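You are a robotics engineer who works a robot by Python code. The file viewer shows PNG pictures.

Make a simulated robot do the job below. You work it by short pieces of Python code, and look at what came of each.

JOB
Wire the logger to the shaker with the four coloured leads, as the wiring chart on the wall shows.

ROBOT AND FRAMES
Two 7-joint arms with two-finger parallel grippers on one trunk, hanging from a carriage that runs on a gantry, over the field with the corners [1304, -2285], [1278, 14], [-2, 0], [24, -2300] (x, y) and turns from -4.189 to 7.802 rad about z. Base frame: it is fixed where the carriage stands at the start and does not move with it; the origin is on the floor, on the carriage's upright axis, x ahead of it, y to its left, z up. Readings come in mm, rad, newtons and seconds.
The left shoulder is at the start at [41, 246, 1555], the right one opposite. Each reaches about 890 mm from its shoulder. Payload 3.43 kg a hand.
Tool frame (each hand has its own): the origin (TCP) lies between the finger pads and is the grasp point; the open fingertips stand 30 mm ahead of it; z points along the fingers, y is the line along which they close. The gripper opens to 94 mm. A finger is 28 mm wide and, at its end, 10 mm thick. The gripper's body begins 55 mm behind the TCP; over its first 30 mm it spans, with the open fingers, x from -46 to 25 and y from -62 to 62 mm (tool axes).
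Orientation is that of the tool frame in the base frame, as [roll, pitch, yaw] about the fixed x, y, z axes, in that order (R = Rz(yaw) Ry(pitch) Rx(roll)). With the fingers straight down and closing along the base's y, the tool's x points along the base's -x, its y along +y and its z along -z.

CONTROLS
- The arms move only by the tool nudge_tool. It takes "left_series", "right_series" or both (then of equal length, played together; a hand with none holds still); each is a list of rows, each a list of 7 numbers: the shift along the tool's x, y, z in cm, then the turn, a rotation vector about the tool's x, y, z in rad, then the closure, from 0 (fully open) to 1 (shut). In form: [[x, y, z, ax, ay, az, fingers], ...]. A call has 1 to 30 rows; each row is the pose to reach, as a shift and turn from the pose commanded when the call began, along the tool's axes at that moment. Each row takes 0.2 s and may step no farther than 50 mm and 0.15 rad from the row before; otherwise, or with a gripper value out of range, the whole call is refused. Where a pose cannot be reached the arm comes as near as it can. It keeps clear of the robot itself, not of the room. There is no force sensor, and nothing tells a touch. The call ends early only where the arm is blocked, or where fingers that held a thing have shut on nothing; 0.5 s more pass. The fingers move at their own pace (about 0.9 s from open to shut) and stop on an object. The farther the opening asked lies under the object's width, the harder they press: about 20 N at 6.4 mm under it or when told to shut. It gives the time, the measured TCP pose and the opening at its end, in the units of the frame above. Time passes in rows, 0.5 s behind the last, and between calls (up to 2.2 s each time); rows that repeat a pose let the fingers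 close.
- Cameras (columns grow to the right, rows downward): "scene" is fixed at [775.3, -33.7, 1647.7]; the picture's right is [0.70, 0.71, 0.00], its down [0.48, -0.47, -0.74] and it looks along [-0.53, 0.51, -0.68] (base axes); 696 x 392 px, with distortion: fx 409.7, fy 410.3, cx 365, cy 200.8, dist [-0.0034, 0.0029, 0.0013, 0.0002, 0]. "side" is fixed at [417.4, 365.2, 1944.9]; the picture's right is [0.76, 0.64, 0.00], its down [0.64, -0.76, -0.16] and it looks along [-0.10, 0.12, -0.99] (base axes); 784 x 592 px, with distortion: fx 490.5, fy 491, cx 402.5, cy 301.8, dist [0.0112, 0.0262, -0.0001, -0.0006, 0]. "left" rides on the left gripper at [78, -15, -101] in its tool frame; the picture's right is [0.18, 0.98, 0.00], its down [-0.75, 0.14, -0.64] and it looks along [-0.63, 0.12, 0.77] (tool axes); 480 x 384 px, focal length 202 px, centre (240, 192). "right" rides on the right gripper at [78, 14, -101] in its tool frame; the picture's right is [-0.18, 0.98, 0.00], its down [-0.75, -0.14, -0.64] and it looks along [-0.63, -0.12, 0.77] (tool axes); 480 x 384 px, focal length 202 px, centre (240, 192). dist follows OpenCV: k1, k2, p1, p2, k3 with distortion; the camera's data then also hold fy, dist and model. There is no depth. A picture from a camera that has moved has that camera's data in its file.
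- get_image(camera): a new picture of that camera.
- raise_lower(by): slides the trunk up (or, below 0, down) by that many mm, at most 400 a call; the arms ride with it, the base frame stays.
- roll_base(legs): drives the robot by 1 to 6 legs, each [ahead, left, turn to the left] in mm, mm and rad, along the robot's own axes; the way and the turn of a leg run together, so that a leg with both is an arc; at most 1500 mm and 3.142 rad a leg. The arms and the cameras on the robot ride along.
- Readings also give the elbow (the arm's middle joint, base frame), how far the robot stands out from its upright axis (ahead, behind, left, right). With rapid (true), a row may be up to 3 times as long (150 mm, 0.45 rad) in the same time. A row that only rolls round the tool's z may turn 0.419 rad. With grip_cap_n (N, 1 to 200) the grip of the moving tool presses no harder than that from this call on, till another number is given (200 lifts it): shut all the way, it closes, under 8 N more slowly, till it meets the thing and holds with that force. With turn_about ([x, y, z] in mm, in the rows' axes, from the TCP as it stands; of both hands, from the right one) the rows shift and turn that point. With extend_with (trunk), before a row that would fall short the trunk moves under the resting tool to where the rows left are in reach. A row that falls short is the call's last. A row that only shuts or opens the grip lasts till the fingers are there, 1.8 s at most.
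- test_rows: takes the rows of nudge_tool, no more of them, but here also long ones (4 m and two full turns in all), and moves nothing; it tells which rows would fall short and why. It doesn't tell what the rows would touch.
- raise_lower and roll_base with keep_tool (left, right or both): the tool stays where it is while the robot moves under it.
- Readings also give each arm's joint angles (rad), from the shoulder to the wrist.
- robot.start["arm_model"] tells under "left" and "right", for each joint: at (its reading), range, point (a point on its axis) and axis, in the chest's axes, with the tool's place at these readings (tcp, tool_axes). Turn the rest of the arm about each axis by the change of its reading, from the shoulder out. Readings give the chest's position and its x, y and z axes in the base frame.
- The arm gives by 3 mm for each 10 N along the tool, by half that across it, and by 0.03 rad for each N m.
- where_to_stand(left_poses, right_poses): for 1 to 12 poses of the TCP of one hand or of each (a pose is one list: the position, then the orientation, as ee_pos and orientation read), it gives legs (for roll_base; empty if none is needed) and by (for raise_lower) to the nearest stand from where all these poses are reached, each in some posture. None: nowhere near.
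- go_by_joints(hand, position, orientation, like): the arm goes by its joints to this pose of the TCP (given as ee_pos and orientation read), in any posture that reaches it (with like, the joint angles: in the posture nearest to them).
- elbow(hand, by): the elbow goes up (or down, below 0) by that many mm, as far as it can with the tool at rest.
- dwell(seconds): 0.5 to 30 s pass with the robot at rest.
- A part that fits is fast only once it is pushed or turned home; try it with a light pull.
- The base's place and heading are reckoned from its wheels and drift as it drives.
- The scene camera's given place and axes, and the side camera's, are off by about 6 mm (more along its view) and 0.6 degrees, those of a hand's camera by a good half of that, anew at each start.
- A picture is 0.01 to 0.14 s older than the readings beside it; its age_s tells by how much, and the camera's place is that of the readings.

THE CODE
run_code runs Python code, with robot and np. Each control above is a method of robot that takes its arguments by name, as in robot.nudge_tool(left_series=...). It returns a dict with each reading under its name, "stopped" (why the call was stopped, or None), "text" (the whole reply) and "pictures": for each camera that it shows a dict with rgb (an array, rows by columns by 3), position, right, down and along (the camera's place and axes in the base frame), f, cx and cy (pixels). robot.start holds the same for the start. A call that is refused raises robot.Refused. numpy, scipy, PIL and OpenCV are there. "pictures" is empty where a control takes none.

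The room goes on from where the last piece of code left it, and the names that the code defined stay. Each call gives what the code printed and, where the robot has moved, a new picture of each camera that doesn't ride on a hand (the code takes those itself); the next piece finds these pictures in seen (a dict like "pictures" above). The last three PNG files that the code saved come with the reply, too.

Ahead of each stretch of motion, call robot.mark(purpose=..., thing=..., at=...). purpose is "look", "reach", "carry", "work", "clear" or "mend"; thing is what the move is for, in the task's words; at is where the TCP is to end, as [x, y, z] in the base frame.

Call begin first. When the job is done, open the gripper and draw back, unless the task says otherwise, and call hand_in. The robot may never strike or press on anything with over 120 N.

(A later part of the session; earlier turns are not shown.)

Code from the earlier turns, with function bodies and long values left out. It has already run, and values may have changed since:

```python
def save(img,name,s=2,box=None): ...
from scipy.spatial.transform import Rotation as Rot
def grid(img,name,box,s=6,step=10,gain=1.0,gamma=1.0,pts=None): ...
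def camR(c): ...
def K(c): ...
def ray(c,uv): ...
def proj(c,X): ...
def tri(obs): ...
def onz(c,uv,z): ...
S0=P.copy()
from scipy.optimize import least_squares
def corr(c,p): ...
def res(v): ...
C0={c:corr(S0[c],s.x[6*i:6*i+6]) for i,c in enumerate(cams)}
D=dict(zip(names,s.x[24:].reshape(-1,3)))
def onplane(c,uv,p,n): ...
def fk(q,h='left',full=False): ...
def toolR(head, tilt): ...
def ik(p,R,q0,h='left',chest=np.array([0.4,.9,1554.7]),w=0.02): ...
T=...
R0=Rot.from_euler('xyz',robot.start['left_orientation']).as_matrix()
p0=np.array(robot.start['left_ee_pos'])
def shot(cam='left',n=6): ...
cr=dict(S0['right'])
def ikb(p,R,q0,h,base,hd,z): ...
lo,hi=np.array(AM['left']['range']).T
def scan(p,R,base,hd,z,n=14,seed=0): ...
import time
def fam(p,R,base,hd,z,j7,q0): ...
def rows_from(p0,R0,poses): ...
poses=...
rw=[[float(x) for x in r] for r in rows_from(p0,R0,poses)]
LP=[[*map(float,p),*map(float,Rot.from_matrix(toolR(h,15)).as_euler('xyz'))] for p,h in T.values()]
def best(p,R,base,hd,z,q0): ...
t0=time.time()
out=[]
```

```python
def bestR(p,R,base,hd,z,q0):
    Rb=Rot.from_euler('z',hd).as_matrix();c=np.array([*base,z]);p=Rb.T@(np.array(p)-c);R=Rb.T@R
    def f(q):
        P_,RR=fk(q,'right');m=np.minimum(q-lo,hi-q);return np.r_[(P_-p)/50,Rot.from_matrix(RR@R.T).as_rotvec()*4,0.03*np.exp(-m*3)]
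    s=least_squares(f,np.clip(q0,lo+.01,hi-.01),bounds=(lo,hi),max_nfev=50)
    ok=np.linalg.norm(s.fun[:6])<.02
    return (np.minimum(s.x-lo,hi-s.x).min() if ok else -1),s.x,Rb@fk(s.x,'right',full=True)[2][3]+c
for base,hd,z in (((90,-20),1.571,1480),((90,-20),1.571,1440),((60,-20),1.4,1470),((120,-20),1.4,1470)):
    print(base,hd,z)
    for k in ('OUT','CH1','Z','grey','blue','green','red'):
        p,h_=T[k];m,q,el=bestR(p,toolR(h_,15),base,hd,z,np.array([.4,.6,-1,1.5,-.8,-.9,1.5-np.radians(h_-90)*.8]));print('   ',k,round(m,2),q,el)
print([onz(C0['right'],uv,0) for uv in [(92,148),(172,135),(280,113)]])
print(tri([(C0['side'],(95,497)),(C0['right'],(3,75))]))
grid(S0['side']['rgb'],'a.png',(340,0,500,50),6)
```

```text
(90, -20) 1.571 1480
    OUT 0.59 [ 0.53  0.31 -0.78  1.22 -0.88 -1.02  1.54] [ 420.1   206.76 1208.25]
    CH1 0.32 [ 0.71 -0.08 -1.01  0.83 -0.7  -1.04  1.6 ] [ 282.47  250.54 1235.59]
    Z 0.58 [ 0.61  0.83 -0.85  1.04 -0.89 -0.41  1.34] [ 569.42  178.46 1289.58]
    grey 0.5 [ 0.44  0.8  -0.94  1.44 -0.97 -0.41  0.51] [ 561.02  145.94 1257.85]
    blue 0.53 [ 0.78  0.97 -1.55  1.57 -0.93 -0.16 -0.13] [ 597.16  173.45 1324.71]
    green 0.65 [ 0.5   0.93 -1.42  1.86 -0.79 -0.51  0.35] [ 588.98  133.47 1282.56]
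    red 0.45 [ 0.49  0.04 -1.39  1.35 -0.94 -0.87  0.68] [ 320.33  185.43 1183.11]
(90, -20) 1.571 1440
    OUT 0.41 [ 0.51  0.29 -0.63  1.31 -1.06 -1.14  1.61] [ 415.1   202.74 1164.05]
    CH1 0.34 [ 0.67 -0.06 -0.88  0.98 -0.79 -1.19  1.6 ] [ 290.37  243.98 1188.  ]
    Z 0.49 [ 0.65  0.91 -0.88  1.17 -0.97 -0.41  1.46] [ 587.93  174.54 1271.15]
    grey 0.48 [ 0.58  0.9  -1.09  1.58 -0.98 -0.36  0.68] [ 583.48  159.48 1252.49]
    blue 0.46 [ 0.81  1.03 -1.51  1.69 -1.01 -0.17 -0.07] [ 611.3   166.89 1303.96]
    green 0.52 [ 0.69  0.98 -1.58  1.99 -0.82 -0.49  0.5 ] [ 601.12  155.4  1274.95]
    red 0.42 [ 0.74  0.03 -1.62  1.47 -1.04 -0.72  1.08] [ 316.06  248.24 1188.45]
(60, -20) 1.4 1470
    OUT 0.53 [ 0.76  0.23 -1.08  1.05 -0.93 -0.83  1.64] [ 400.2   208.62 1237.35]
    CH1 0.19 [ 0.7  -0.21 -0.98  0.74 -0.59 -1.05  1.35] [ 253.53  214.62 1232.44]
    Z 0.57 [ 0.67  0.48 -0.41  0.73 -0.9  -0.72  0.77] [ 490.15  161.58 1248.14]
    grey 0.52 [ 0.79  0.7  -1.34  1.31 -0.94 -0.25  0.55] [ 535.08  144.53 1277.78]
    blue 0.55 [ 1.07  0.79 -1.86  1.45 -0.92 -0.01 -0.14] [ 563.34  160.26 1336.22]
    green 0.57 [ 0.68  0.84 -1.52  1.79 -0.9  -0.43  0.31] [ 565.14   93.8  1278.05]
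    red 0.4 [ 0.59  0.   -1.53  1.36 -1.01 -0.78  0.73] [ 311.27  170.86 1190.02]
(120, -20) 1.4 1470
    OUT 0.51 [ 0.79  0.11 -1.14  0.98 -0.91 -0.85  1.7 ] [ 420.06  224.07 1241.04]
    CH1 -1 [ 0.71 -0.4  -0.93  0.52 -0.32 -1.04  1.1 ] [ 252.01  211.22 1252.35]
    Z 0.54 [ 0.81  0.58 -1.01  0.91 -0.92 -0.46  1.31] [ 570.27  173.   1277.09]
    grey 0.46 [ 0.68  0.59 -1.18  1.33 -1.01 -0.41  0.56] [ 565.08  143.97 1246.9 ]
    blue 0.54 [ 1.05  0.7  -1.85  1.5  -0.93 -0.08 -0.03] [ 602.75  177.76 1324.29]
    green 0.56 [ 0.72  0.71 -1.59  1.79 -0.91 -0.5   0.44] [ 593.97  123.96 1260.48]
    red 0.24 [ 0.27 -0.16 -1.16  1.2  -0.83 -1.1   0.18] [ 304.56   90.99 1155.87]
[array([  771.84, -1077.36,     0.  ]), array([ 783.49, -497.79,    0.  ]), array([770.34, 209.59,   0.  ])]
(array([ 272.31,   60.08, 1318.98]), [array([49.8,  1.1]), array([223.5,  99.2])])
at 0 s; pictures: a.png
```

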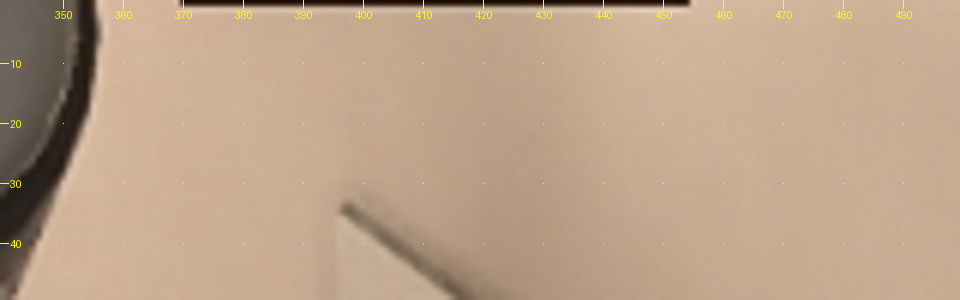

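```python
robot.mark(purpose='reach',thing='grey lead, first plug',at=[400,390,1040])
dx,dy=80,-15;k=2/np.pi
r=robot.roll_base(legs=[[(dx+dy)/2/k,(dy-dx)/2/k,1.571]]);print(r['text'])
if not r['stopped']:
    r=robot.raise_lower(by=-80);print(r['text'])
VIEWS=[]
def look(r,n=8):
    v=shot('right',n);v['p']=np.array(r['right_ee_pos']);v['R']=Rot.from_euler('xyz',r['right_orientation']).as_matrix();v['w']=r['right_gripper_width'];v['q']=np.array(r['right_joint angles']);v['chest']=np.array(r['chest position']);v['cax']=np.array(r['chest axes'])
    VIEWS.append(v);print('view',len(VIEWS)-1,'cam in tool',v['R'].T@(v['position']-v['p']),np.degrees(Rot.from_matrix(v['R'].T@camR(v)@camR(cr).T).as_rotvec()));return v
v=look(r);grid(v['rgb'],'a.png',(0,0,480,270),3,step=20,gamma=.7)
```

```text
clock: 4.2
left_ee_pos: [-280.7, 269.2, 1184.2]
left_orientation: [-3.141, 0.001, -1.562]
left_gripper_width: 94.1
left_joint angles: [0.812, 1.405, -1.159, 2.299, -1.388, -0.311, 2.41]
left_elbow: [-490.8, 90.5, 1507.6]
right_ee_pos: [47.2, 372.1, 1162.6]
right_orientation: [3.141, 0.0, -1.563]
right_gripper_width: 93.7
right_joint angles: [0.197, -0.113, -0.705, 1.77, 0.103, -1.995, 0.618]
right_elbow: [269.7, 113.2, 1234.2]
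trunk travel left (down, up): [-708.0, 73.0]
robot x, y, heading: [82.8, -15.5, 1.577]
stands out: [444.0, 94.0, 649.0, 310.0]
chest position: [82.8, -17.5, 1555.9]
chest axes: [[-0.0062, 1.0, 0.0], [-1.0, -0.0062, -0.0002], [-0.0002, 0.0, 1.0]]
clock: 5.8
left_ee_pos: [-279.3, 269.4, 1103.7]
left_orientation: [-3.141, 0.001, -1.562]
left_gripper_width: 94.1
left_joint angles: [0.815, 1.407, -1.162, 2.3, -1.389, -0.311, 2.412]
left_elbow: [-493.0, 86.9, 1426.7]
right_ee_pos: [46.5, 372.2, 1081.8]
right_orientation: [3.141, 0.0, -1.563]
right_gripper_width: 93.7
right_joint angles: [0.195, -0.115, -0.703, 1.772, 0.099, -1.997, 0.62]
right_elbow: [267.8, 115.2, 1153.3]
trunk travel left (down, up): [-628.0, 153.0]
robot x, y, heading: [82.7, -15.5, 1.577]
stands out: [443.0, 94.0, 649.0, 310.0]
chest position: [82.2, -17.2, 1475.6]
chest axes: [[-0.0063, 1.0, 0.0001], [-1.0, -0.0063, 0.0], [0.0, -0.0001, 1.0]]
view 0 cam in tool [  76.48   15.56 -101.09] [-0.   -0.14  0.04]
at 6 s; pictures: scene, side, a.png
```

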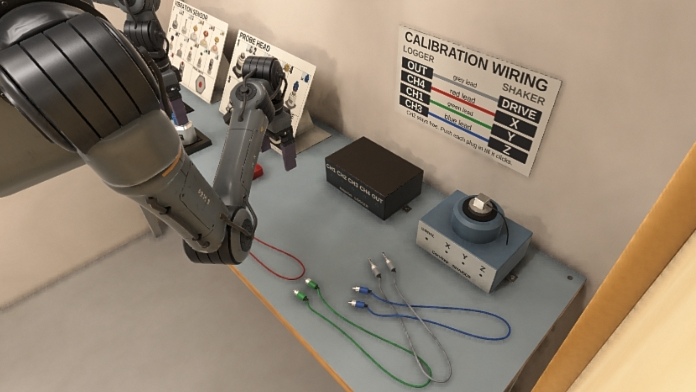

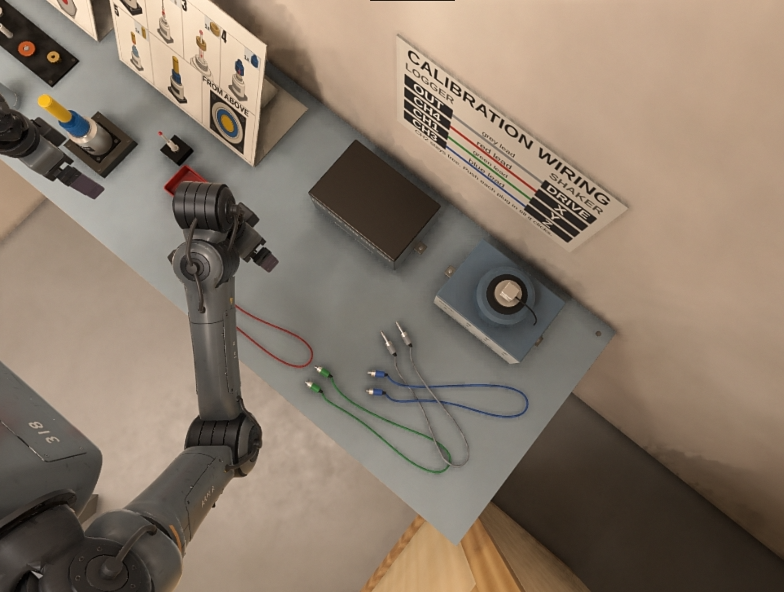

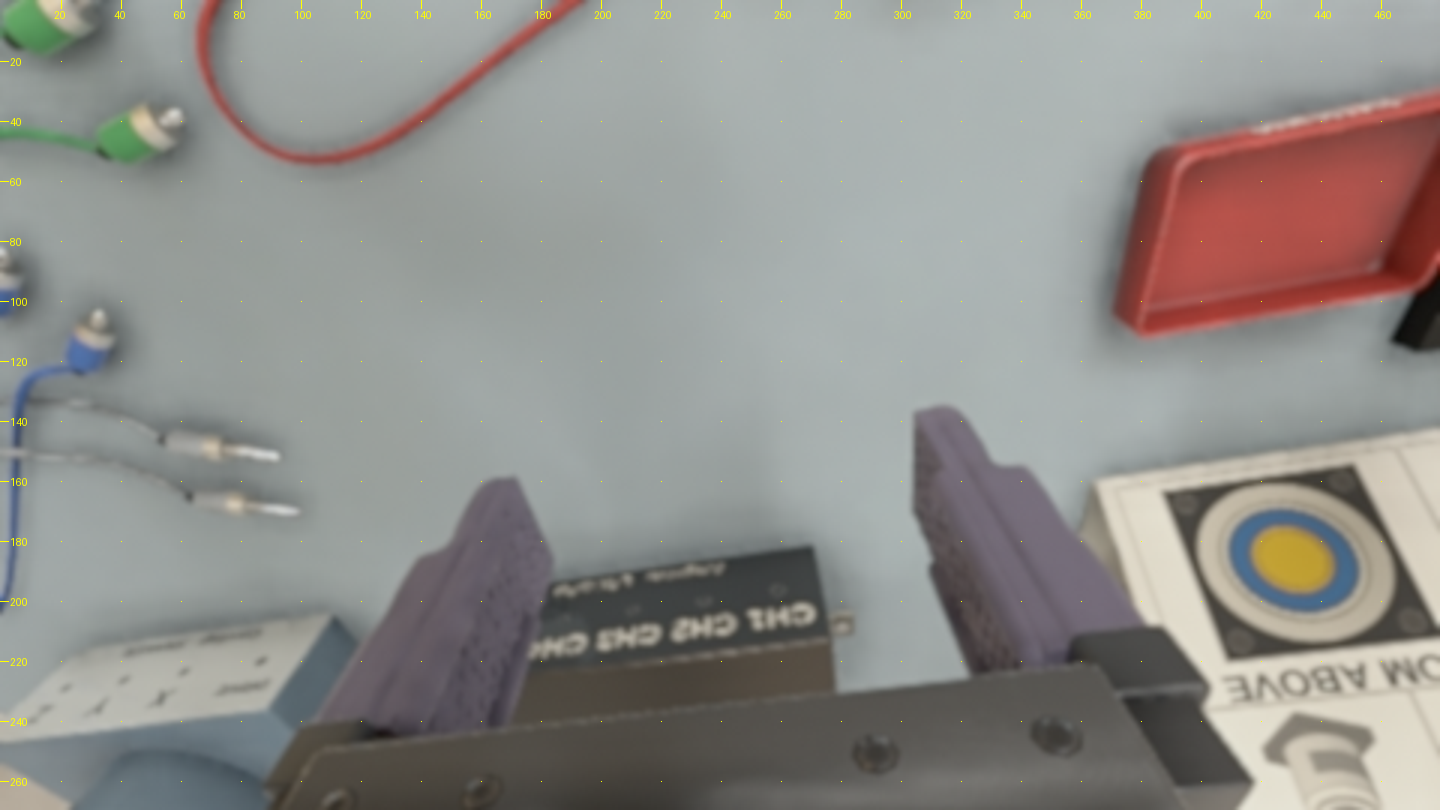

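```python
from scipy.spatial.transform import Slerp, RotationSpline
from scipy.interpolate import PchipInterpolator
def fkw(v):
    p,R=fk(v['q'],'right');A=v['cax'].T;return A@p+v['chest'],A@R
CAMT=np.array([77.6,14.5,-101.2]);U_,_,V_=np.linalg.svd(camR(cr));RCT=U_@V_
print(fkw(v)[0],v['p'],v['position']-v['R']@CAMT)
CMD=dict(p=(fkw(v)[0]+v['p']+v['position']-v['R']@CAMT)/3,R=v['R'].copy(),g=0.)
def gw(w): return float(np.clip(1-w/94,0,1))
def plan(way,step=40,astep=.13,nmin=2,g=None,gspan=(0,1)):
    ps=np.array([CMD['p']]+[np.array(w[0],float) for w in way]);Rs=Rot.from_matrix([CMD['R']]+[w[1] for w in way])
    rv=(Rs*Rs[0].inv()).as_rotvec()
    d=np.maximum(np.linalg.norm(np.diff(ps,axis=0),axis=1)/step,np.linalg.norm(np.diff(rv,axis=0),axis=1)/astep)+1e-6
    s=np.r_[0,np.cumsum(d)];f=PchipInterpolator(s,np.c_[ps,rv])
    n=max(nmin,int(np.ceil(s[-1]*1.15)))
    while True:
        u=np.arange(n+1)/n;u=u-.3*np.sin(2*np.pi*u)/(2*np.pi);X=f(u*s[-1])
        RR=Rot.from_rotvec(X[:,3:])*Rs[0]
        if np.linalg.norm(np.diff(X[:,:3],axis=0),axis=1).max()<48 and (RR[1:]*RR[:-1].inv()).magnitude().max()<.147: break
        n+=1
    g1=CMD['g'] if g is None else g
    return [(X[i,:3],RR[i].as_matrix(),CMD['g']+(g1-CMD['g'])*np.clip((i/n-gspan[0])/(gspan[1]-gspan[0]),0,1)) for i in range(1,n+1)]
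LAST=r
def play(poses,**kw):
    global LAST
    for i in range(0,len(poses),30):
        ch=poses[i:i+30];rw=[[float(x) for x in q] for q in rows_from(CMD['p'],CMD['R'],ch)]
        r=robot.nudge_tool(right_series=rw,**kw);LAST=r
        CMD.update(p=np.array(ch[-1][0],float),R=ch[-1][1],g=ch[-1][2])
        Rm=Rot.from_euler('xyz',r['right_orientation']).as_matrix()
        print('t',r['clock'],'cmd',CMD['p'],'err',np.array(r['right_ee_pos'])-CMD['p'],'rot',np.degrees(Rot.from_matrix(Rm@CMD['R'].T).as_rotvec()),'w',r['right_gripper_width'],'q',r['right_joint angles'],'el',r['right_elbow'],'chest',r['chest position'][2])
        if r['stopped'] or 'short' in r['text']: print('STOPPED',r['stopped'],r['text']);raise RuntimeError('stopped')
    return r
def test(poses):
    rw=[[float(x) for x in q] for q in rows_from(CMD['p'],CMD['R'],[(p[0],p[1],.5) for p in poses])]
    print(robot.test_rows(right_series=rw)['text'])
TILT=10
RI=toolR(90,TILT)
test([([220,390,1040],toolR(125,5)),([382,433,970],toolR(160,TILT)),([373,436,897],toolR(160,TILT)),([392,480,931],RI),([392,520,931],RI),([380,420,980],toolR(130,TILT)),([360,399,897],toolR(160,TILT)),([223,480,931],RI),([223,520,931],RI),([380,340,960],toolR(160,TILT)),([380,340,897],toolR(214,TILT)),([480,420,960],toolR(150,TILT)),([548,520,931],RI),([285,230,897],toolR(191,TILT)),([39,520,931],RI),([-40,232,897],toolR(184,TILT))])
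```

```text
[  46.37  371.74 1082.43] [  46.5  372.2 1081.8] [  45.43  373.31 1081.69]
right hand would fall short: row 1, 2, 3, 4, 10, 14, 15, 16 (row 1: the arm would meet the robot's body; short by 124.0 mm and 0.419 rad; another posture of the arm reaches the last pose; with extend_with the robot looks for a place from which the rows are in reach)
at 6 s; pictures: scene, side
```

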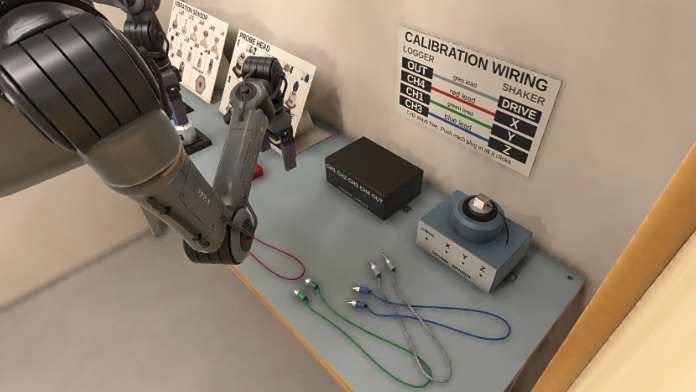

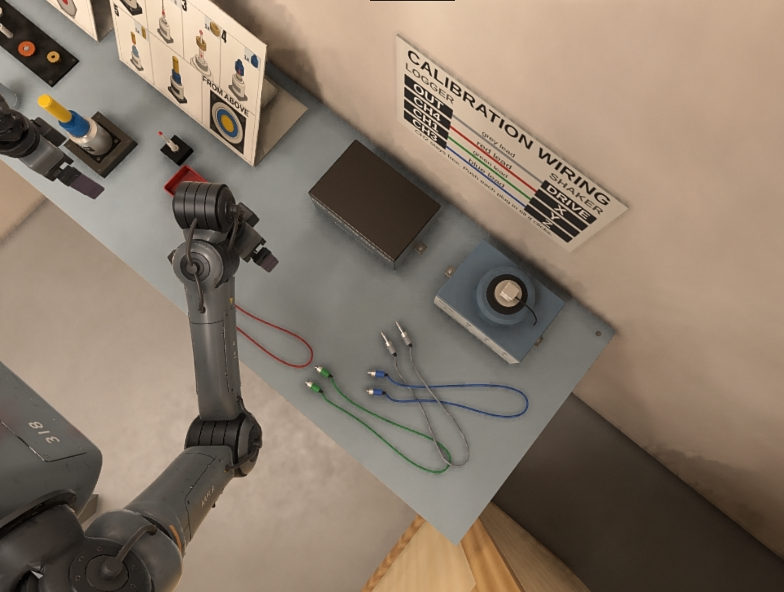

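```python
Rg=toolR(160,TILT);pg=np.array([370,437.4,872.])-Rg@np.array([0,0,26.])
pre=pg-Rg[:,2]*100
m,qT,el=bestR(pre,Rg,(82.5,-17),1.577,1475.6,np.array([.6,.85,-1.2,1.6,-.95,-.35,.6]));print(pre,m,qT,el)
A=v['cax'].T
for s in np.linspace(0,1,11):
    q=v['q']*(1-s)+qT*s;p,R,pts=fk(q,'right',True);print(A@p+v['chest'],A@R[:,2],A@pts[3]+v['chest'])
```

```text
[390.56 429.92 996.09] 0.4512766276915472 [ 1.07  1.   -1.57  1.65 -1.01 -0.19  0.91] [ 595.5   209.56 1374.62]
[  46.37  371.74 1082.43] [-0. -0. -1.] [ 268.67  112.12 1152.33]
[  52.92  416.72 1079.47] [ 0.04  0.24 -0.97] [ 304.06  139.67 1156.43]
[  57.91  453.55 1077.86] [ 0.02  0.43 -0.9 ] [ 339.91  165.65 1166.34]
[  64.87  480.76 1073.18] [-0.03  0.56 -0.83] [ 375.85  188.97 1181.71]
[  78.21  498.51 1062.89] [-0.1   0.62 -0.78] [ 411.47  208.58 1201.98]
[ 102.12  507.69 1046.97] [-0.17  0.61 -0.77] [ 446.35  223.56 1226.42]
[ 139.3   509.05 1027.84] [-0.21  0.56 -0.8 ] [ 480.09  233.16 1254.09]
[ 190.15  502.66 1009.42] [-0.22  0.48 -0.85] [ 512.25  236.78 1283.95]
[252.35 487.85 995.99] [-0.21  0.36 -0.91] [ 542.43  234.07 1314.82]
[321.16 463.69 990.98] [-0.18  0.22 -0.96] [ 570.21  224.91 1345.46]
[390.26 429.79 996.13] [-0.16  0.06 -0.98] [ 595.19  209.42 1374.64]
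at 6 s; pictures: none, as the robot has not moved
```

```python
pre=np.array([385,405,1040.])
m,qT,el=bestR(pre,Rg,(82.5,-17),1.577,1475.6,np.array([.6,.85,-1.2,1.6,-.95,-.35,.6]));print(pre,m,qT,el)
for s in np.linspace(0,1,11):
    q=v['q']*(1-s)+qT*s;p,R,pts=fk(q,'right',True);print(A@p+v['chest'],A@R[:,2],A@pts[3]+v['chest'])
```

```text
[ 385.  405. 1040.] 0.4314899057290358 [ 1.24  1.08 -1.71  1.85 -1.03 -0.18  1.05] [ 612.5   200.33 1411.14]
[  46.37  371.74 1082.43] [-0. -0. -1.] [ 268.67  112.12 1152.33]
[  50.99  420.58 1090.14] [ 0.03  0.27 -0.96] [ 306.6   144.92 1158.19]
[  52.86  458.42 1099.05] [ 0.    0.48 -0.87] [ 345.08  175.54 1171.29]
[  56.45  484.16 1103.13] [-0.06  0.62 -0.79] [ 383.62  202.44 1191.07]
[  67.26  498.92 1098.98] [-0.15  0.67 -0.73] [ 421.74  224.18 1216.64]
[  90.31  504.64 1086.65] [-0.22  0.66 -0.72] [ 458.92  239.54 1246.82]
[ 128.55  502.64 1069.3 ] [-0.26  0.6  -0.76] [ 494.63  247.59 1280.15]
[ 181.9   492.93 1051.83] [-0.27  0.5  -0.82] [ 528.33  247.71 1315.01]
[ 246.85  474.27 1039.17] [-0.24  0.38 -0.9 ] [ 559.5   239.67 1349.65]
[ 317.08  445.12 1034.8 ] [-0.19  0.23 -0.95] [ 587.62  223.64 1382.27]
[ 384.71  404.87 1040.04] [-0.16  0.06 -0.98] [ 612.19  200.19 1411.16]
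at 6 s; pictures: none, as the robot has not moved
```

```python
robot.mark(purpose='reach',thing='grey lead, plug for DRIVE',at=[374,436,897])
r=robot.go_by_joints(hand='right',position=pre.tolist(),orientation=Rot.from_matrix(Rg).as_euler('xyz').tolist(),like=qT.tolist());print(r['text']);LAST=r
CMD.update(p=pre.copy(),R=Rg.copy())
v=look(r);grid(v['rgb'],'a.png',(0,0,480,270),3,step=20,gamma=.7)
test([([382,433,970],toolR(160,TILT)),([373,436,897],toolR(160,TILT)),([392,480,931],RI),([392,520,931],RI),([380,420,980],toolR(130,TILT)),([360,399,897],toolR(160,TILT)),([223,480,931],RI),([223,520,931],RI),([380,340,960],toolR(160,TILT)),([380,340,897],toolR(214,TILT)),([480,420,960],toolR(150,TILT)),([548,520,931],RI),([285,230,897],toolR(191,TILT)),([39,520,931],RI),([-40,232,897],toolR(184,TILT))])
```

```text
clock: 8.9
left_ee_pos: [-279.5, 269.3, 1103.5]
left_orientation: [-3.141, 0.001, -1.562]
left_gripper_width: 94.1
left_joint angles: [0.817, 1.407, -1.162, 2.3, -1.389, -0.309, 2.412]
left_elbow: [-494.5, 88.2, 1424.4]
right_ee_pos: [385.4, 404.7, 1040.6]
right_orientation: [-3.139, 0.174, -0.351]
right_gripper_width: 93.7
right_joint angles: [1.199, 1.087, -1.653, 1.85, -1.059, -0.19, 1.04]
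right_elbow: [614.3, 199.6, 1403.9]
trunk travel left (down, up): [-628.0, 153.0]
robot x, y, heading: [82.7, -15.5, 1.577]
stands out: [483.0, 94.0, 649.0, 604.0]
chest position: [82.2, -17.3, 1475.2]
chest axes: [[-0.0063, 1.0, 0.0], [-1.0, -0.0063, 0.0001], [0.0001, 0.0, 1.0]]
view 1 cam in tool [  75.37   14.3  -100.91] [-0.06 -0.17 -0.11]
every row is in reach
at 9 s; pictures: scene, side, a.png
```

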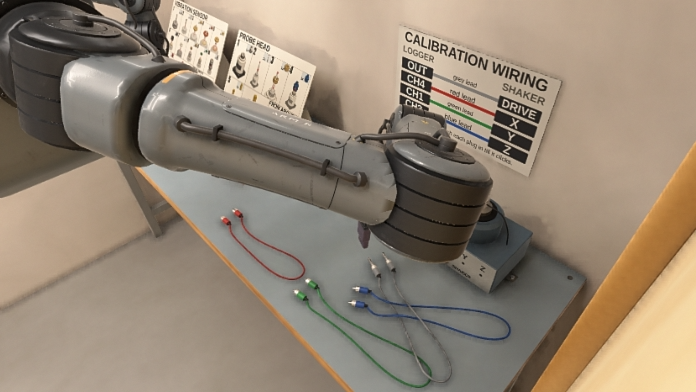

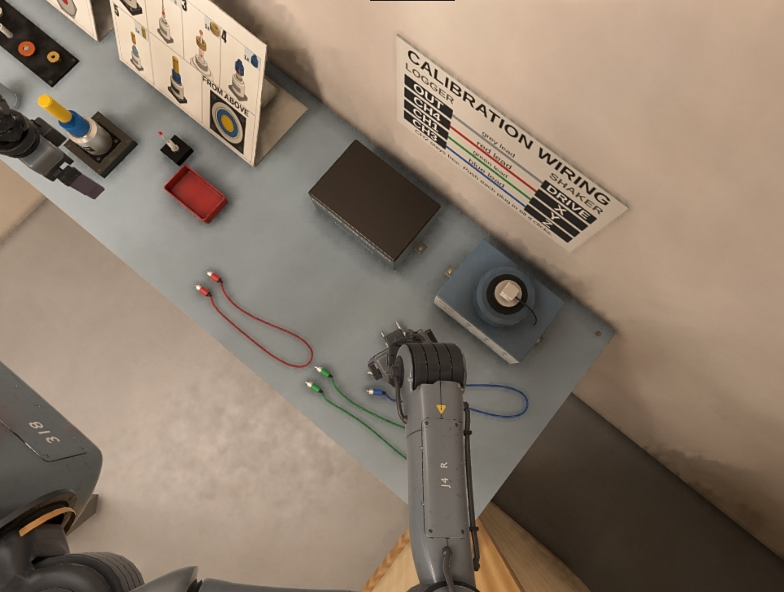

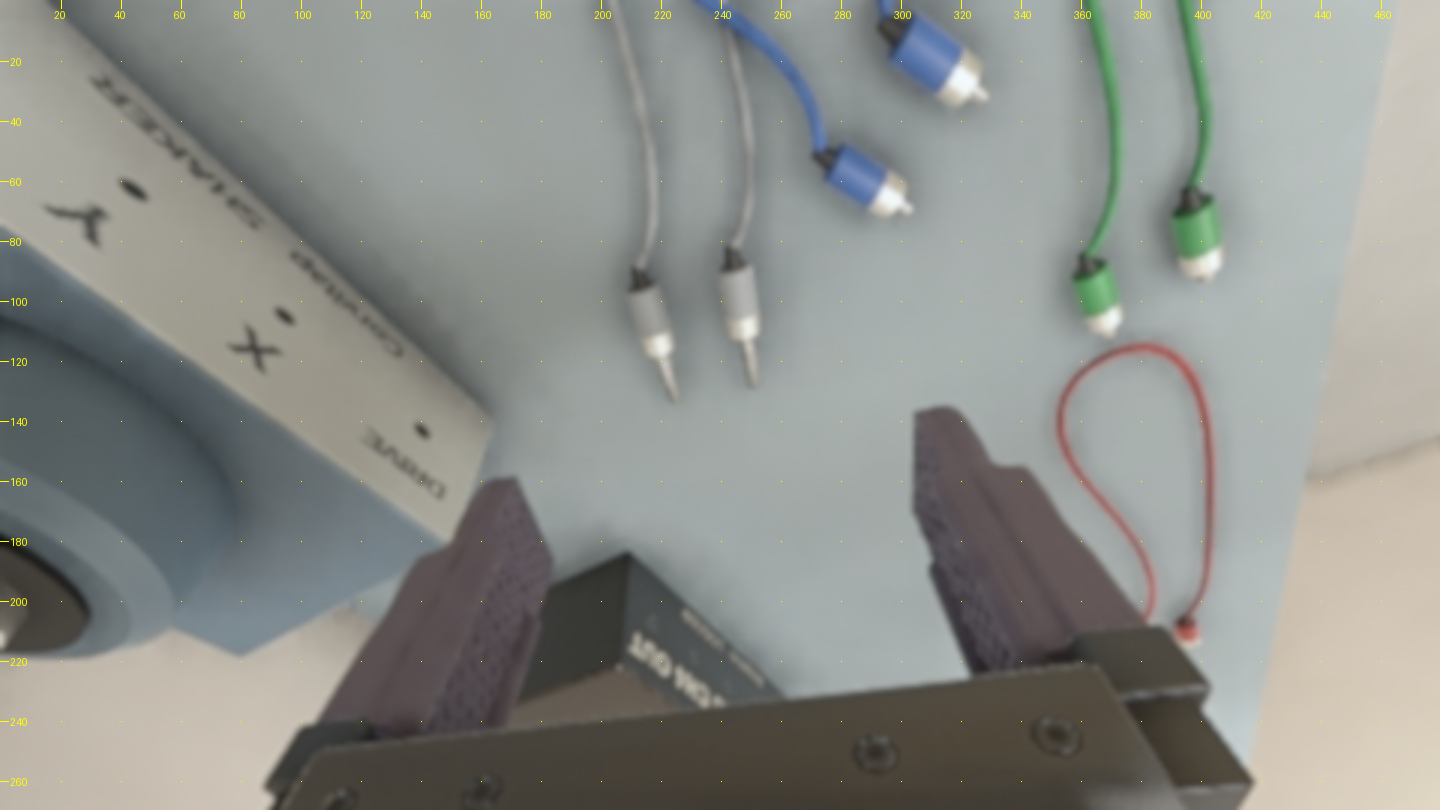

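```python
VIEWS[0]['cmd']=(np.array([46.1,372.4,1082.]),VIEWS[0]['R']);VIEWS[1]['cmd']=(CMD['p'].copy(),CMD['R'].copy())
_look=look
def look(n=8):
    v=_look(LAST,n);v['cmd']=(CMD['p'].copy(),CMD['R'].copy());return v
print(onz(v,(212.5,92),872),onz(v,(224.5,133),872))
play(plan([(pg-Rg[:,2]*50,Rg)],step=30,g=gw(34)))
v=look();grid(v['rgb'],'a.png',(0,0,480,270),3,step=20,gamma=.7)
```

```text
[384.42 437.91 872.  ] [328.51 457.7  872.  ]
t 10.2 cmd [382.4  432.89 946.85] err [ 1.4   0.21 -1.15] rot [-0.37 -0.08 -0.11] w 34.3 q [1.056, 0.913, -1.686, 1.531, -0.888, -0.175, 0.881] el [575.8, 225.3, 1354.5] chest 1475.2
view 2 cam in tool [  75.88   15.56 -101.2 ] [ 0.06 -0.17 -0.1 ]
at 10 s; pictures: scene, side, a.png
```

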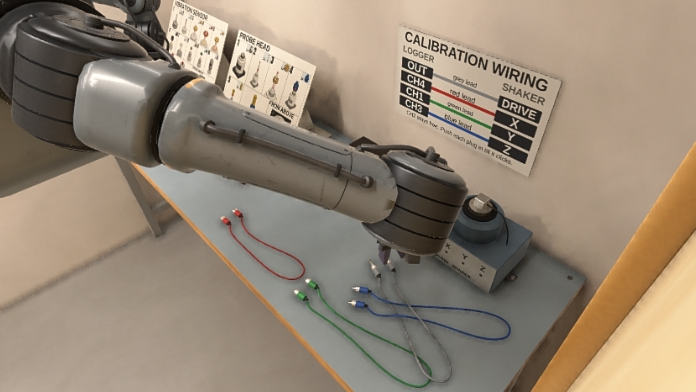

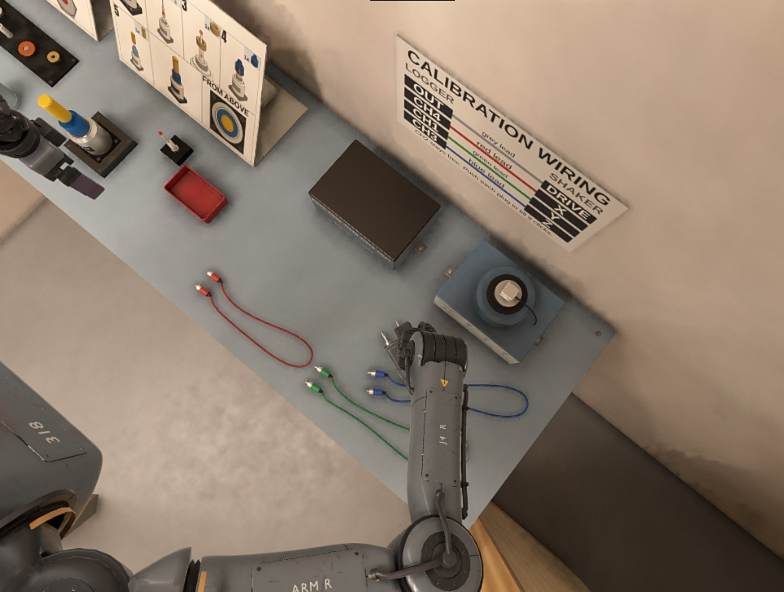

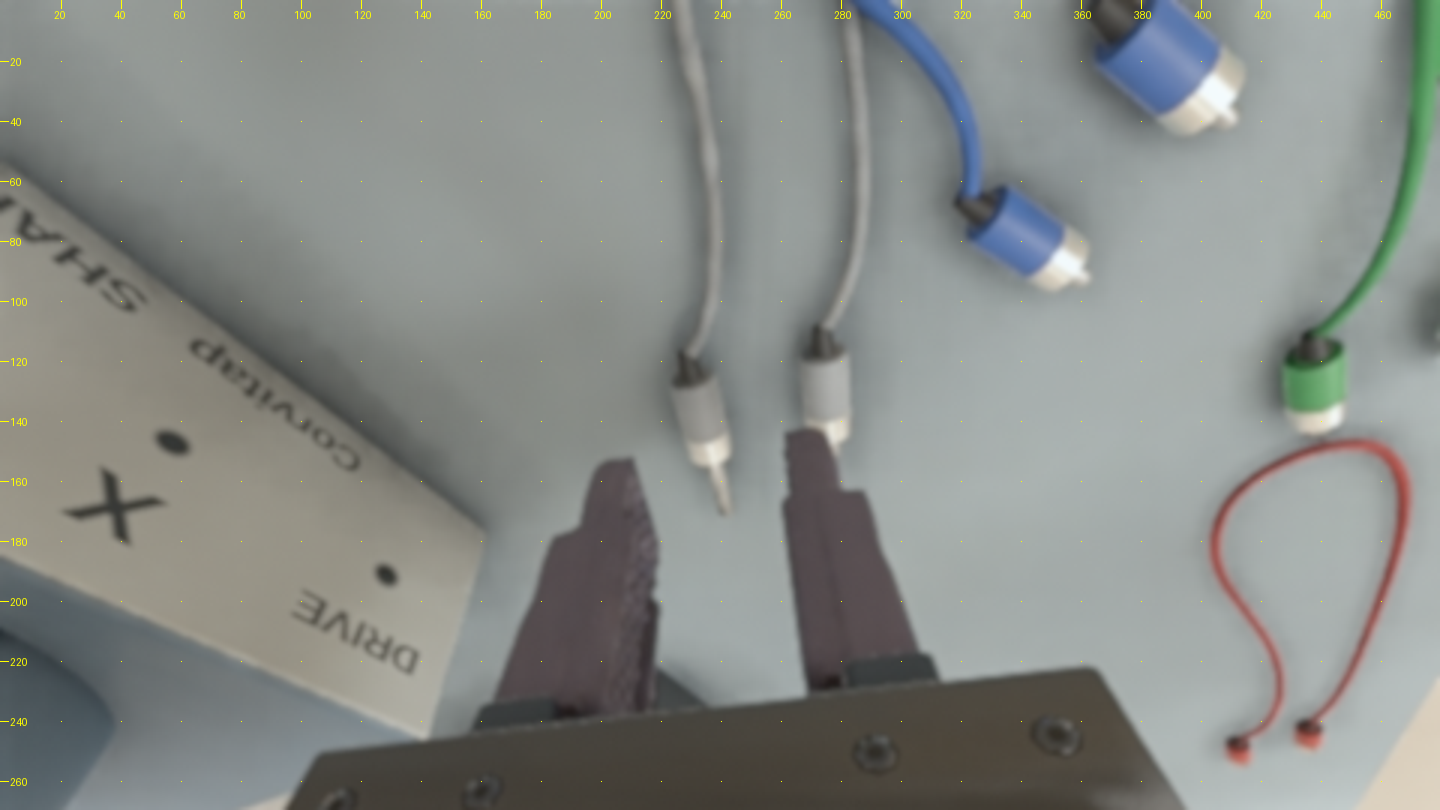

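```python
grid(VIEWS[2]['rgb'],'a.png',(175,100,300,220),10,gamma=.7)
grid(VIEWS[1]['rgb'],'b.png',(125,70,335,210),7,gamma=.7)
grid(VIEWS[0]['rgb'],'c.png',(0,130,300,250),5,gamma=.7)
```

```text
at 10 s; pictures: a.png, b.png, c.png
```

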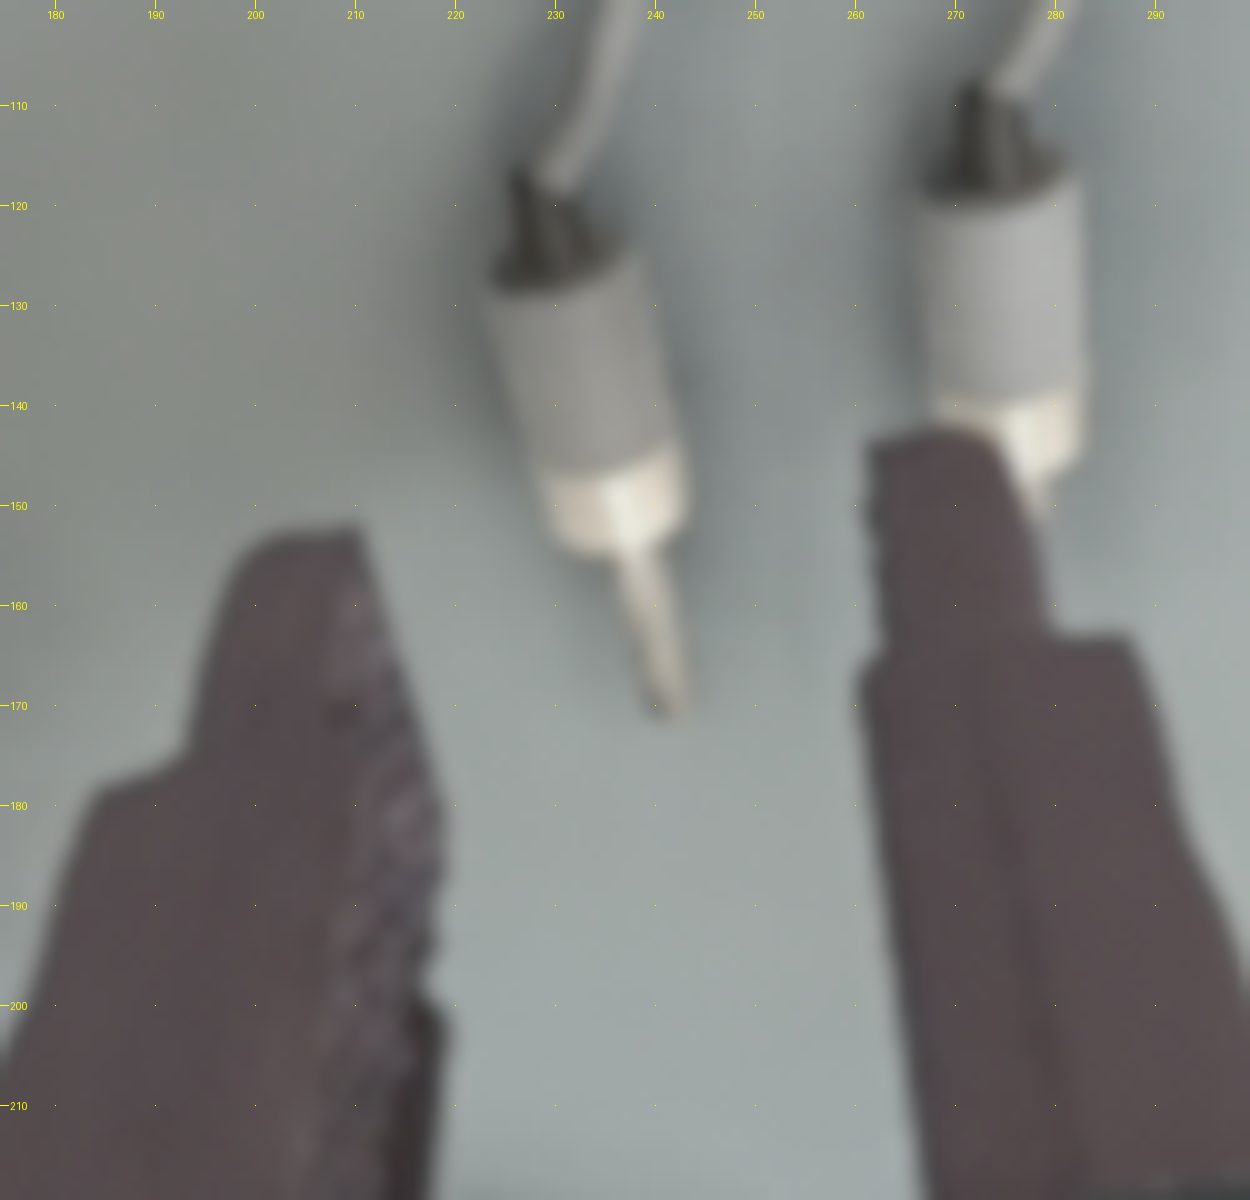

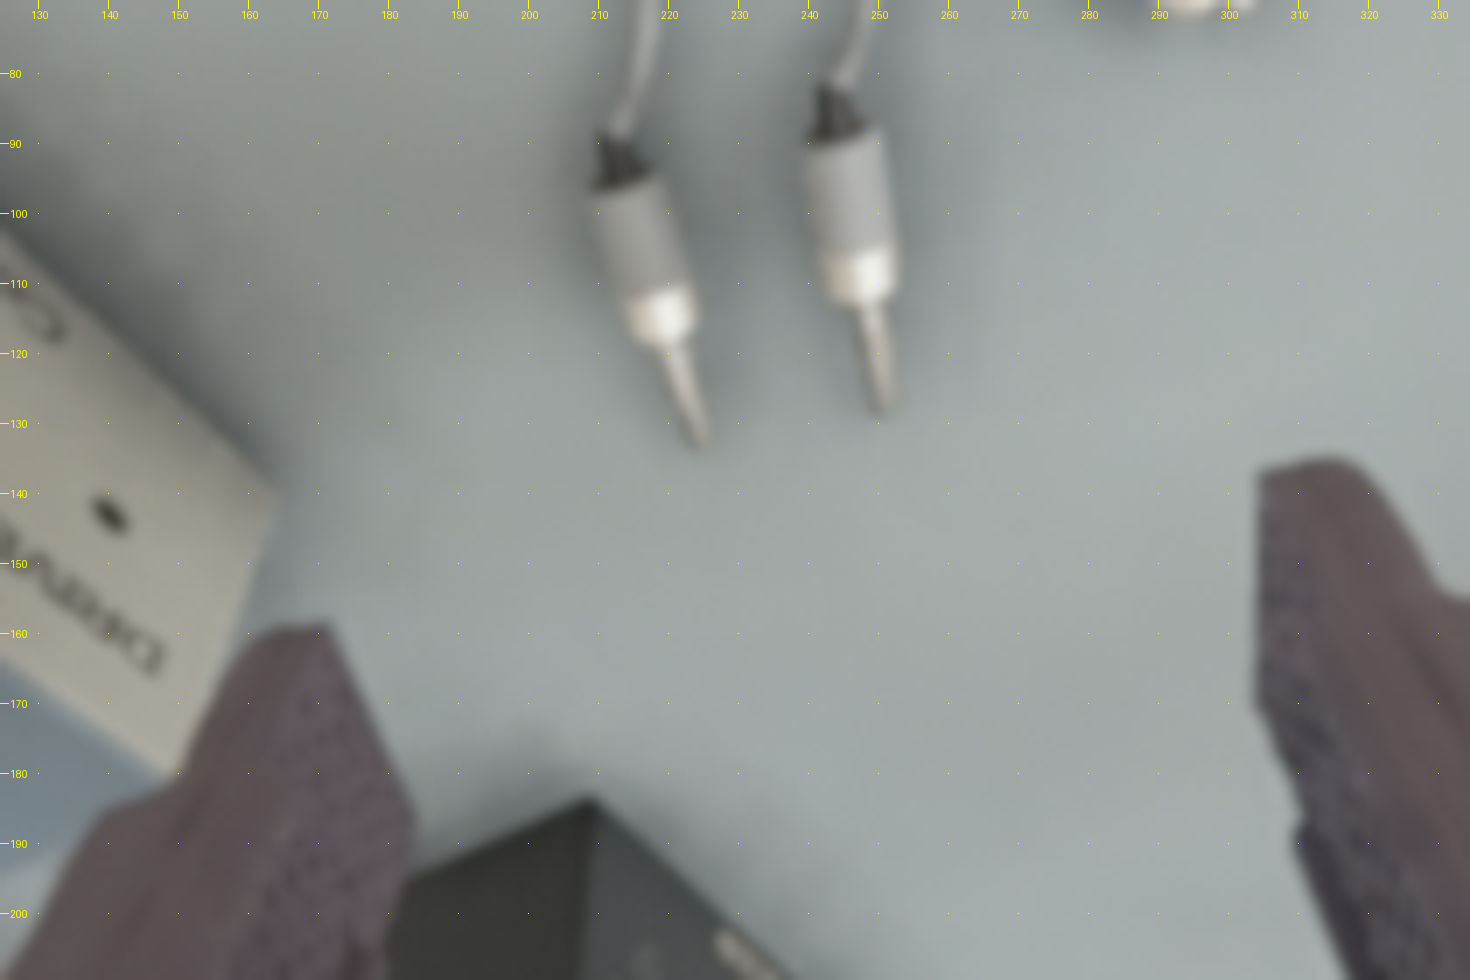

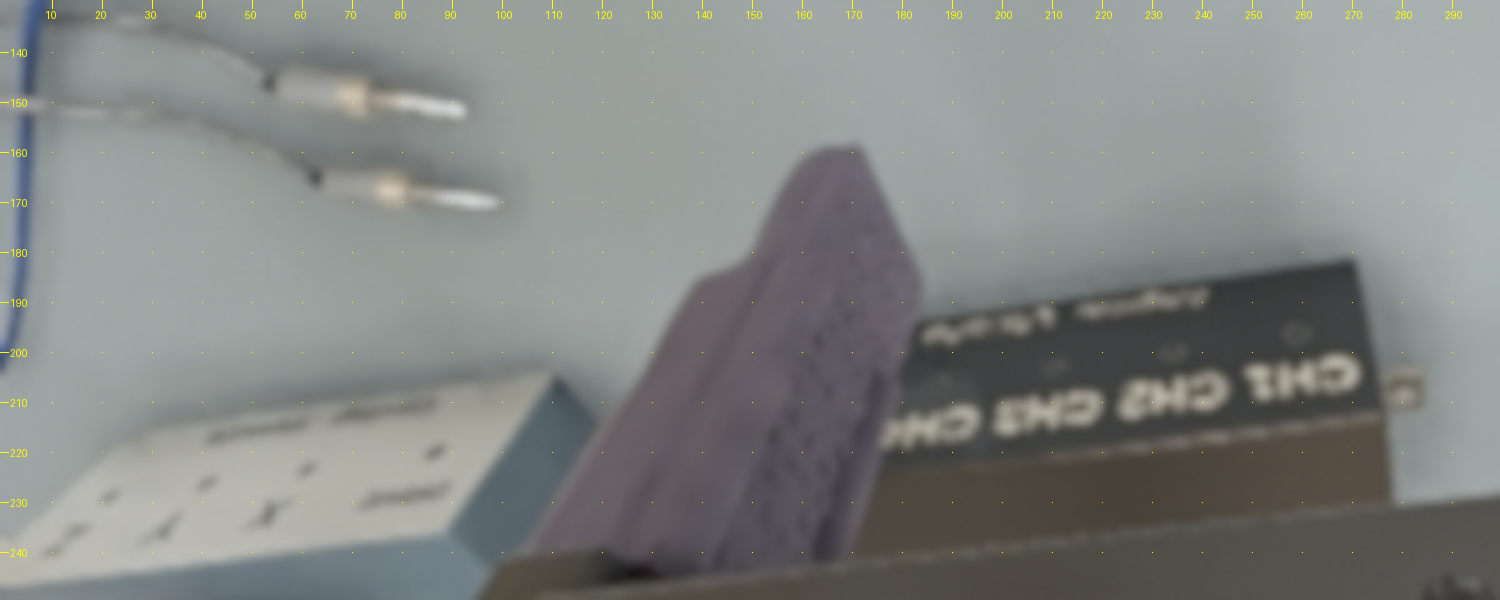

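```python
from scipy.ndimage import map_coordinates, gaussian_filter
from scipy.sparse import lil_matrix
F=202.2
def gray(v): return v['rgb'].mean(2)
def blob(v,uv,r=6):
    g=gray(v);u=np.array(uv,float)
    for it in range(4):
        y,x=np.mgrid[int(u[1])-r-2:int(u[1])+r+3,int(u[0])-r-2:int(u[0])+r+3];a=g[y,x];d=np.hypot(x-u[0],y-u[1])
        bg=np.median(a[(d>r-1)&(d<r+1.5)]);w=np.clip(bg-a-.25*(bg-a[d<r].min()),0,None)*(d<r);u=np.array([(w*x).sum(),(w*y).sum()])/w.sum()
    return u
G=dict(cx=77.6,cy=15.5,cz=-101.2,rx=0,ry=0,rz=0,fa=13,fd=0,zT=865.,Sx=364.,Sy=545.,Sa=0,SW=216.,SH=84.,Lx=251.,Ly=544.,La=0,LW=234.,LH=84.,hS=40.,hL=40.,
       DRIVE=28.,X=88.,Y=136.,Z=184.,OUT=-28.,CH4=-74.,CH3=-120.,CH2=-166.,CH1=-212.)
G0=dict(G);GS=dict.fromkeys(G,8.);GS.update(cx=2,cy=2,cz=2,rx=.005,ry=.005,rz=.005,fa=1,fd=1,Sa=.03,La=.03)
SOCK=dict(DRIVE='S',X='S',Y='S',Z='S',OUT='L',CH4='L',CH3='L',CH2='L',CH1='L')
def face(G,b,u,h,d=0):
    a=G[b+'a'];return np.array([G[b+'x']+u*np.cos(a)-d*np.sin(a),G[b+'y']+u*np.sin(a)+d*np.cos(a),G['zT']+h])
def mpts(G):
    M={k:face(G,b,G[k],G['h'+b]) for k,b in SOCK.items()}
    M.update(Sflb=face(G,'S',0,0),Sflt=face(G,'S',0,G['SH']),Sfrb=face(G,'S',G['SW'],0),Sfrt=face(G,'S',G['SW'],G['SH']),Lfrb=face(G,'L',0,0),Lfrt=face(G,'L',0,G['LH']),Lflb=face(G,'L',-G['LW'],0),Lflt=face(G,'L',-G['LW'],G['LH']))
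    return M
def mount(G): return np.array([G['cx'],G['cy'],G['cz']]),Rot.from_rotvec([G['rx'],G['ry'],G['rz']]).as_matrix()@RCT
def pj(o,R,X):
    Y=(np.asarray(X,float)-o)@R;return Y[...,:2]/Y[...,2:]*F+[240,192]
def camof(G,p,R):
    c,Rc=mount(G);return p+R@c,R@Rc
def cdict(o,R): return dict(position=o,right=R[:,0],down=R[:,1],along=R[:,2],f=F,cx=240.,cy=192.)
FING=[(93.7,1,-1,(171.5,158.3)),(93.7,1,1,(304.2,137)),(93.7,-1,-1,(184.3,186.5)),(93.7,-1,1,(303.5,170.3)),(34.3,1,-1,(210.5,151.8)),(34.3,1,1,(261,143.3)),(34.3,-1,-1,(219,181.5))]
OBS={0:dict(DRIVE=blob(VIEWS[0],(86.5,220),4),X=blob(VIEWS[0],(61,223.5),4),Y=blob(VIEWS[0],(41,226),4),Z=blob(VIEWS[0],(21.5,229),4),Sflb=(110.3,204.3),Sflt=(89,236.3),Lflb=(270.5,181.5),Lflt=(276,212.5),y1t=(93,151.7),y2t=(99.3,170.3)),
1:dict(DRIVE=blob(VIEWS[1],(140,143)),X=blob(VIEWS[1],(94.5,105)),Y=blob(VIEWS[1],(44,63),8),Sflb=(164.5,139.3),Lfrb=(209,183.2),Lfrt=(206,221.5),y1t=(251,128.6),y2t=(224.6,133.5)),
2:dict(DRIVE=blob(VIEWS[2],(128,191),7),X=blob(VIEWS[2],(57,147),10),Sflb=(162,176.5),Sflt=(142.3,246),y2t=(241.6,171.2))}
FREE={'y1t':D['y1t'].copy(),'y2t':D['y2t'].copy()}
EDG={}
def BA(ids=None,glob=True,verbose=True):
    ids=list(OBS) if ids is None else ids
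    gk=list(G) if glob else [];fk_=list(FREE) if glob else []
    for i in ids: VIEWS[i].setdefault('d',np.zeros(6))
    x0=np.r_[[G[k] for k in gk],np.ravel([FREE[k] for k in fk_]),np.ravel([VIEWS[i]['d'] for i in ids])];n0=len(gk)+3*len(fk_)
    def unpack(x):
        g=dict(G);g.update(zip(gk,x));M=mpts(g);M.update(FREE);M.update(zip(fk_,x[len(gk):n0].reshape(-1,3)));return g,M
    def rg(g):
        c,Rc=mount(g);o=[(g[k]-G0[k])/GS[k] for k in G]
        for w,sx,sy,uv in FING: o+=list((pj(c,Rc,[sx*g['fa'],sy*(w/2+g['fd']),30])-uv)/(.3 if sx>0 else .6))
        return np.array(o)
    def rv(g,M,i,d,pr=False):
        v=VIEWS[i];p=v['p']+d[:3];R=Rot.from_rotvec(d[3:]).as_matrix()@v['R'];o,Rc=camof(g,p,R)
        out=list(d[:3]/.7)+list(d[3:]/.002)+list((p+R@np.array([77.6,14.4,-101.1])-v['position'])/1.)
        for k,uv in OBS[i].items():
            e=pj(o,Rc,M[k])-uv;out+=list(e/(.2 if SOCK.get(k)=='S' else .3 if k in SOCK or k[0]=='_' else .6))
            if pr: print(k,e.round(1),end=' ')
        for (a,b),uv in EDG.get(i,{}).items():
            n=np.cross((M[a]-o)@Rc,(M[b]-o)@Rc);e=(np.c_[uv-[240,192],np.full(len(uv),F)]@n)/np.hypot(n[0],n[1]);out+=list(e/.5)
            if pr: print(a+b,e.round(1),end=' ')
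        if pr: print()
        return np.array(out)
    def f(x):
        g,M=unpack(x);return np.concatenate([rg(g)]+[rv(g,M,i,x[n0+6*j:n0+6*j+6]) for j,i in enumerate(ids)])
    def jac(x):
        g,M=unpack(x);f0=f(x);J=np.zeros((len(f0),len(x)));h=1e-6
        for k in range(n0):
            y=x.copy();y[k]+=h;J[:,k]=(f(y)-f0)/h
        a=len(rg(g))
        for j,i in enumerate(ids):
            d=x[n0+6*j:n0+6*j+6];r0=rv(g,M,i,d)
            for k in range(6):
                e=d.copy();e[k]+=h;J[a:a+len(r0),n0+6*j+k]=(rv(g,M,i,e)-r0)/h
            a+=len(r0)
        return J
    s=least_squares(f,x0,jac,loss='soft_l1',f_scale=2,x_scale='jac',max_nfev=25)
    g,M=unpack(s.x);G.update(g)
    for k in fk_: FREE[k]=M[k]
    for j,i in enumerate(ids):
        v=VIEWS[i];v['d']=d=s.x[n0+6*j:n0+6*j+6];v['P']=v['p']+d[:3];v['RR']=Rot.from_rotvec(d[3:]).as_matrix()@v['R'];v['cam']=cdict(*camof(G,v['P'],v['RR']))
        if verbose is True or (verbose and i in verbose):
            print('view',i,'fit-read',d[:3],np.degrees(d[3:]),'fit-cmd',v['P']-v['cmd'][0],np.degrees(Rot.from_matrix(v['RR']@v['cmd'][1].T).as_rotvec()),'fit-fk',v['P']-fkw(v)[0]);rv(g,M,i,d,True)
    if glob:
        sd=np.sqrt(np.diag(np.linalg.inv(s.jac.T@s.jac)));print({k:(round(float(G[k]),4 if GS[k]<.1 else 2),round(float(e),4 if GS[k]<.1 else 1)) for k,e in zip(gk,sd)})
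BA();print(FREE)
```

```text
view 0 fit-read [-0.24  0.48  0.22] [ 0.03 -0.07 -0.  ] fit-cmd [0.16 0.28 0.02] [ 0.03 -0.07 -0.  ] fit-fk [-0.11  0.94 -0.42]
DRIVE [0.1 0.1] X [-0.   0.1] Y [-0.  0.] Z [-0. -0.] Sflb [ 0.1 -0.7] Sflt [-1.5 -0.7] Lflb [-0.1  0. ] Lflt [0.1 0.1] y1t [0. 0.] y2t [-0.   0.1] 
view 1 fit-read [-0.43  0.34  0.06] [-0.02 -0.02 -0.03] fit-cmd [-0.03  0.04  0.66] [ 0.11 -0.1  -0.16] fit-fk [ 1.2   0.42 -0.12]
DRIVE [-0. -0.] X [ 0. -0.] Y [0. 0.] Sflb [0.2 0.3] Lfrb [0.4 0. ] Lfrt [-0.3 -0.1] y1t [ 0. -0.] y2t [-0.   0.3] 
view 2 fit-read [-0.91 -0.35 -0.05] [-0.03  0.01  0.  ] fit-cmd [ 0.48 -0.14 -1.2 ] [-0.39 -0.07 -0.11] fit-fk [ 0.4   0.56 -0.95]
DRIVE [ 0. -0.] X [ 0. -0.] Sflb [0.5 0.5] Sflt [-0.4 -0.2] y2t [ 0.1 -0.2] 
{'cx': (80.52, 0.7), 'cy': (15.7, 0.4), 'cz': (-99.92, 0.8), 'rx': (0.0032, 0.0025), 'ry': (-0.005, 0.0034), 'rz': (-0.0076, 0.0024), 'fa': (13.63, 0.2), 'fd': (1.1, 0.2), 'zT': (860.19, 1.4), 'Sx': (363.93, 0.9), 'Sy': (544.94, 0.9), 'Sa': (0.0118, 0.0045), 'SW': (216.0, 8.0), 'SH': (86.69, 1.0), 'Lx': (248.05, 1.8), 'Ly': (546.45, 1.6), 'La': (0.0156, 0.0076), 'LW': (234.47, 1.8), 'LH': (85.63, 1.3), 'hS': (43.24, 0.8), 'hL': (40.0, 8.0), 'DRIVE': (29.85, 0.5), 'X': (89.9, 0.6), 'Y': (138.02, 0.7), 'Z': (185.67, 1.0), 'OUT': (-28.0, 8.0), 'CH4': (-74.0, 8.0), 'CH3': (-120.0, 8.0), 'CH2': (-166.0, 8.0), 'CH1': (-212.0, 8.0)}
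{'y1t': array([315.55, 420.56, 866.19]), 'y2t': array([328.41, 458.  , 866.62])}
at 10 s; pictures: none, as the robot has not moved
```

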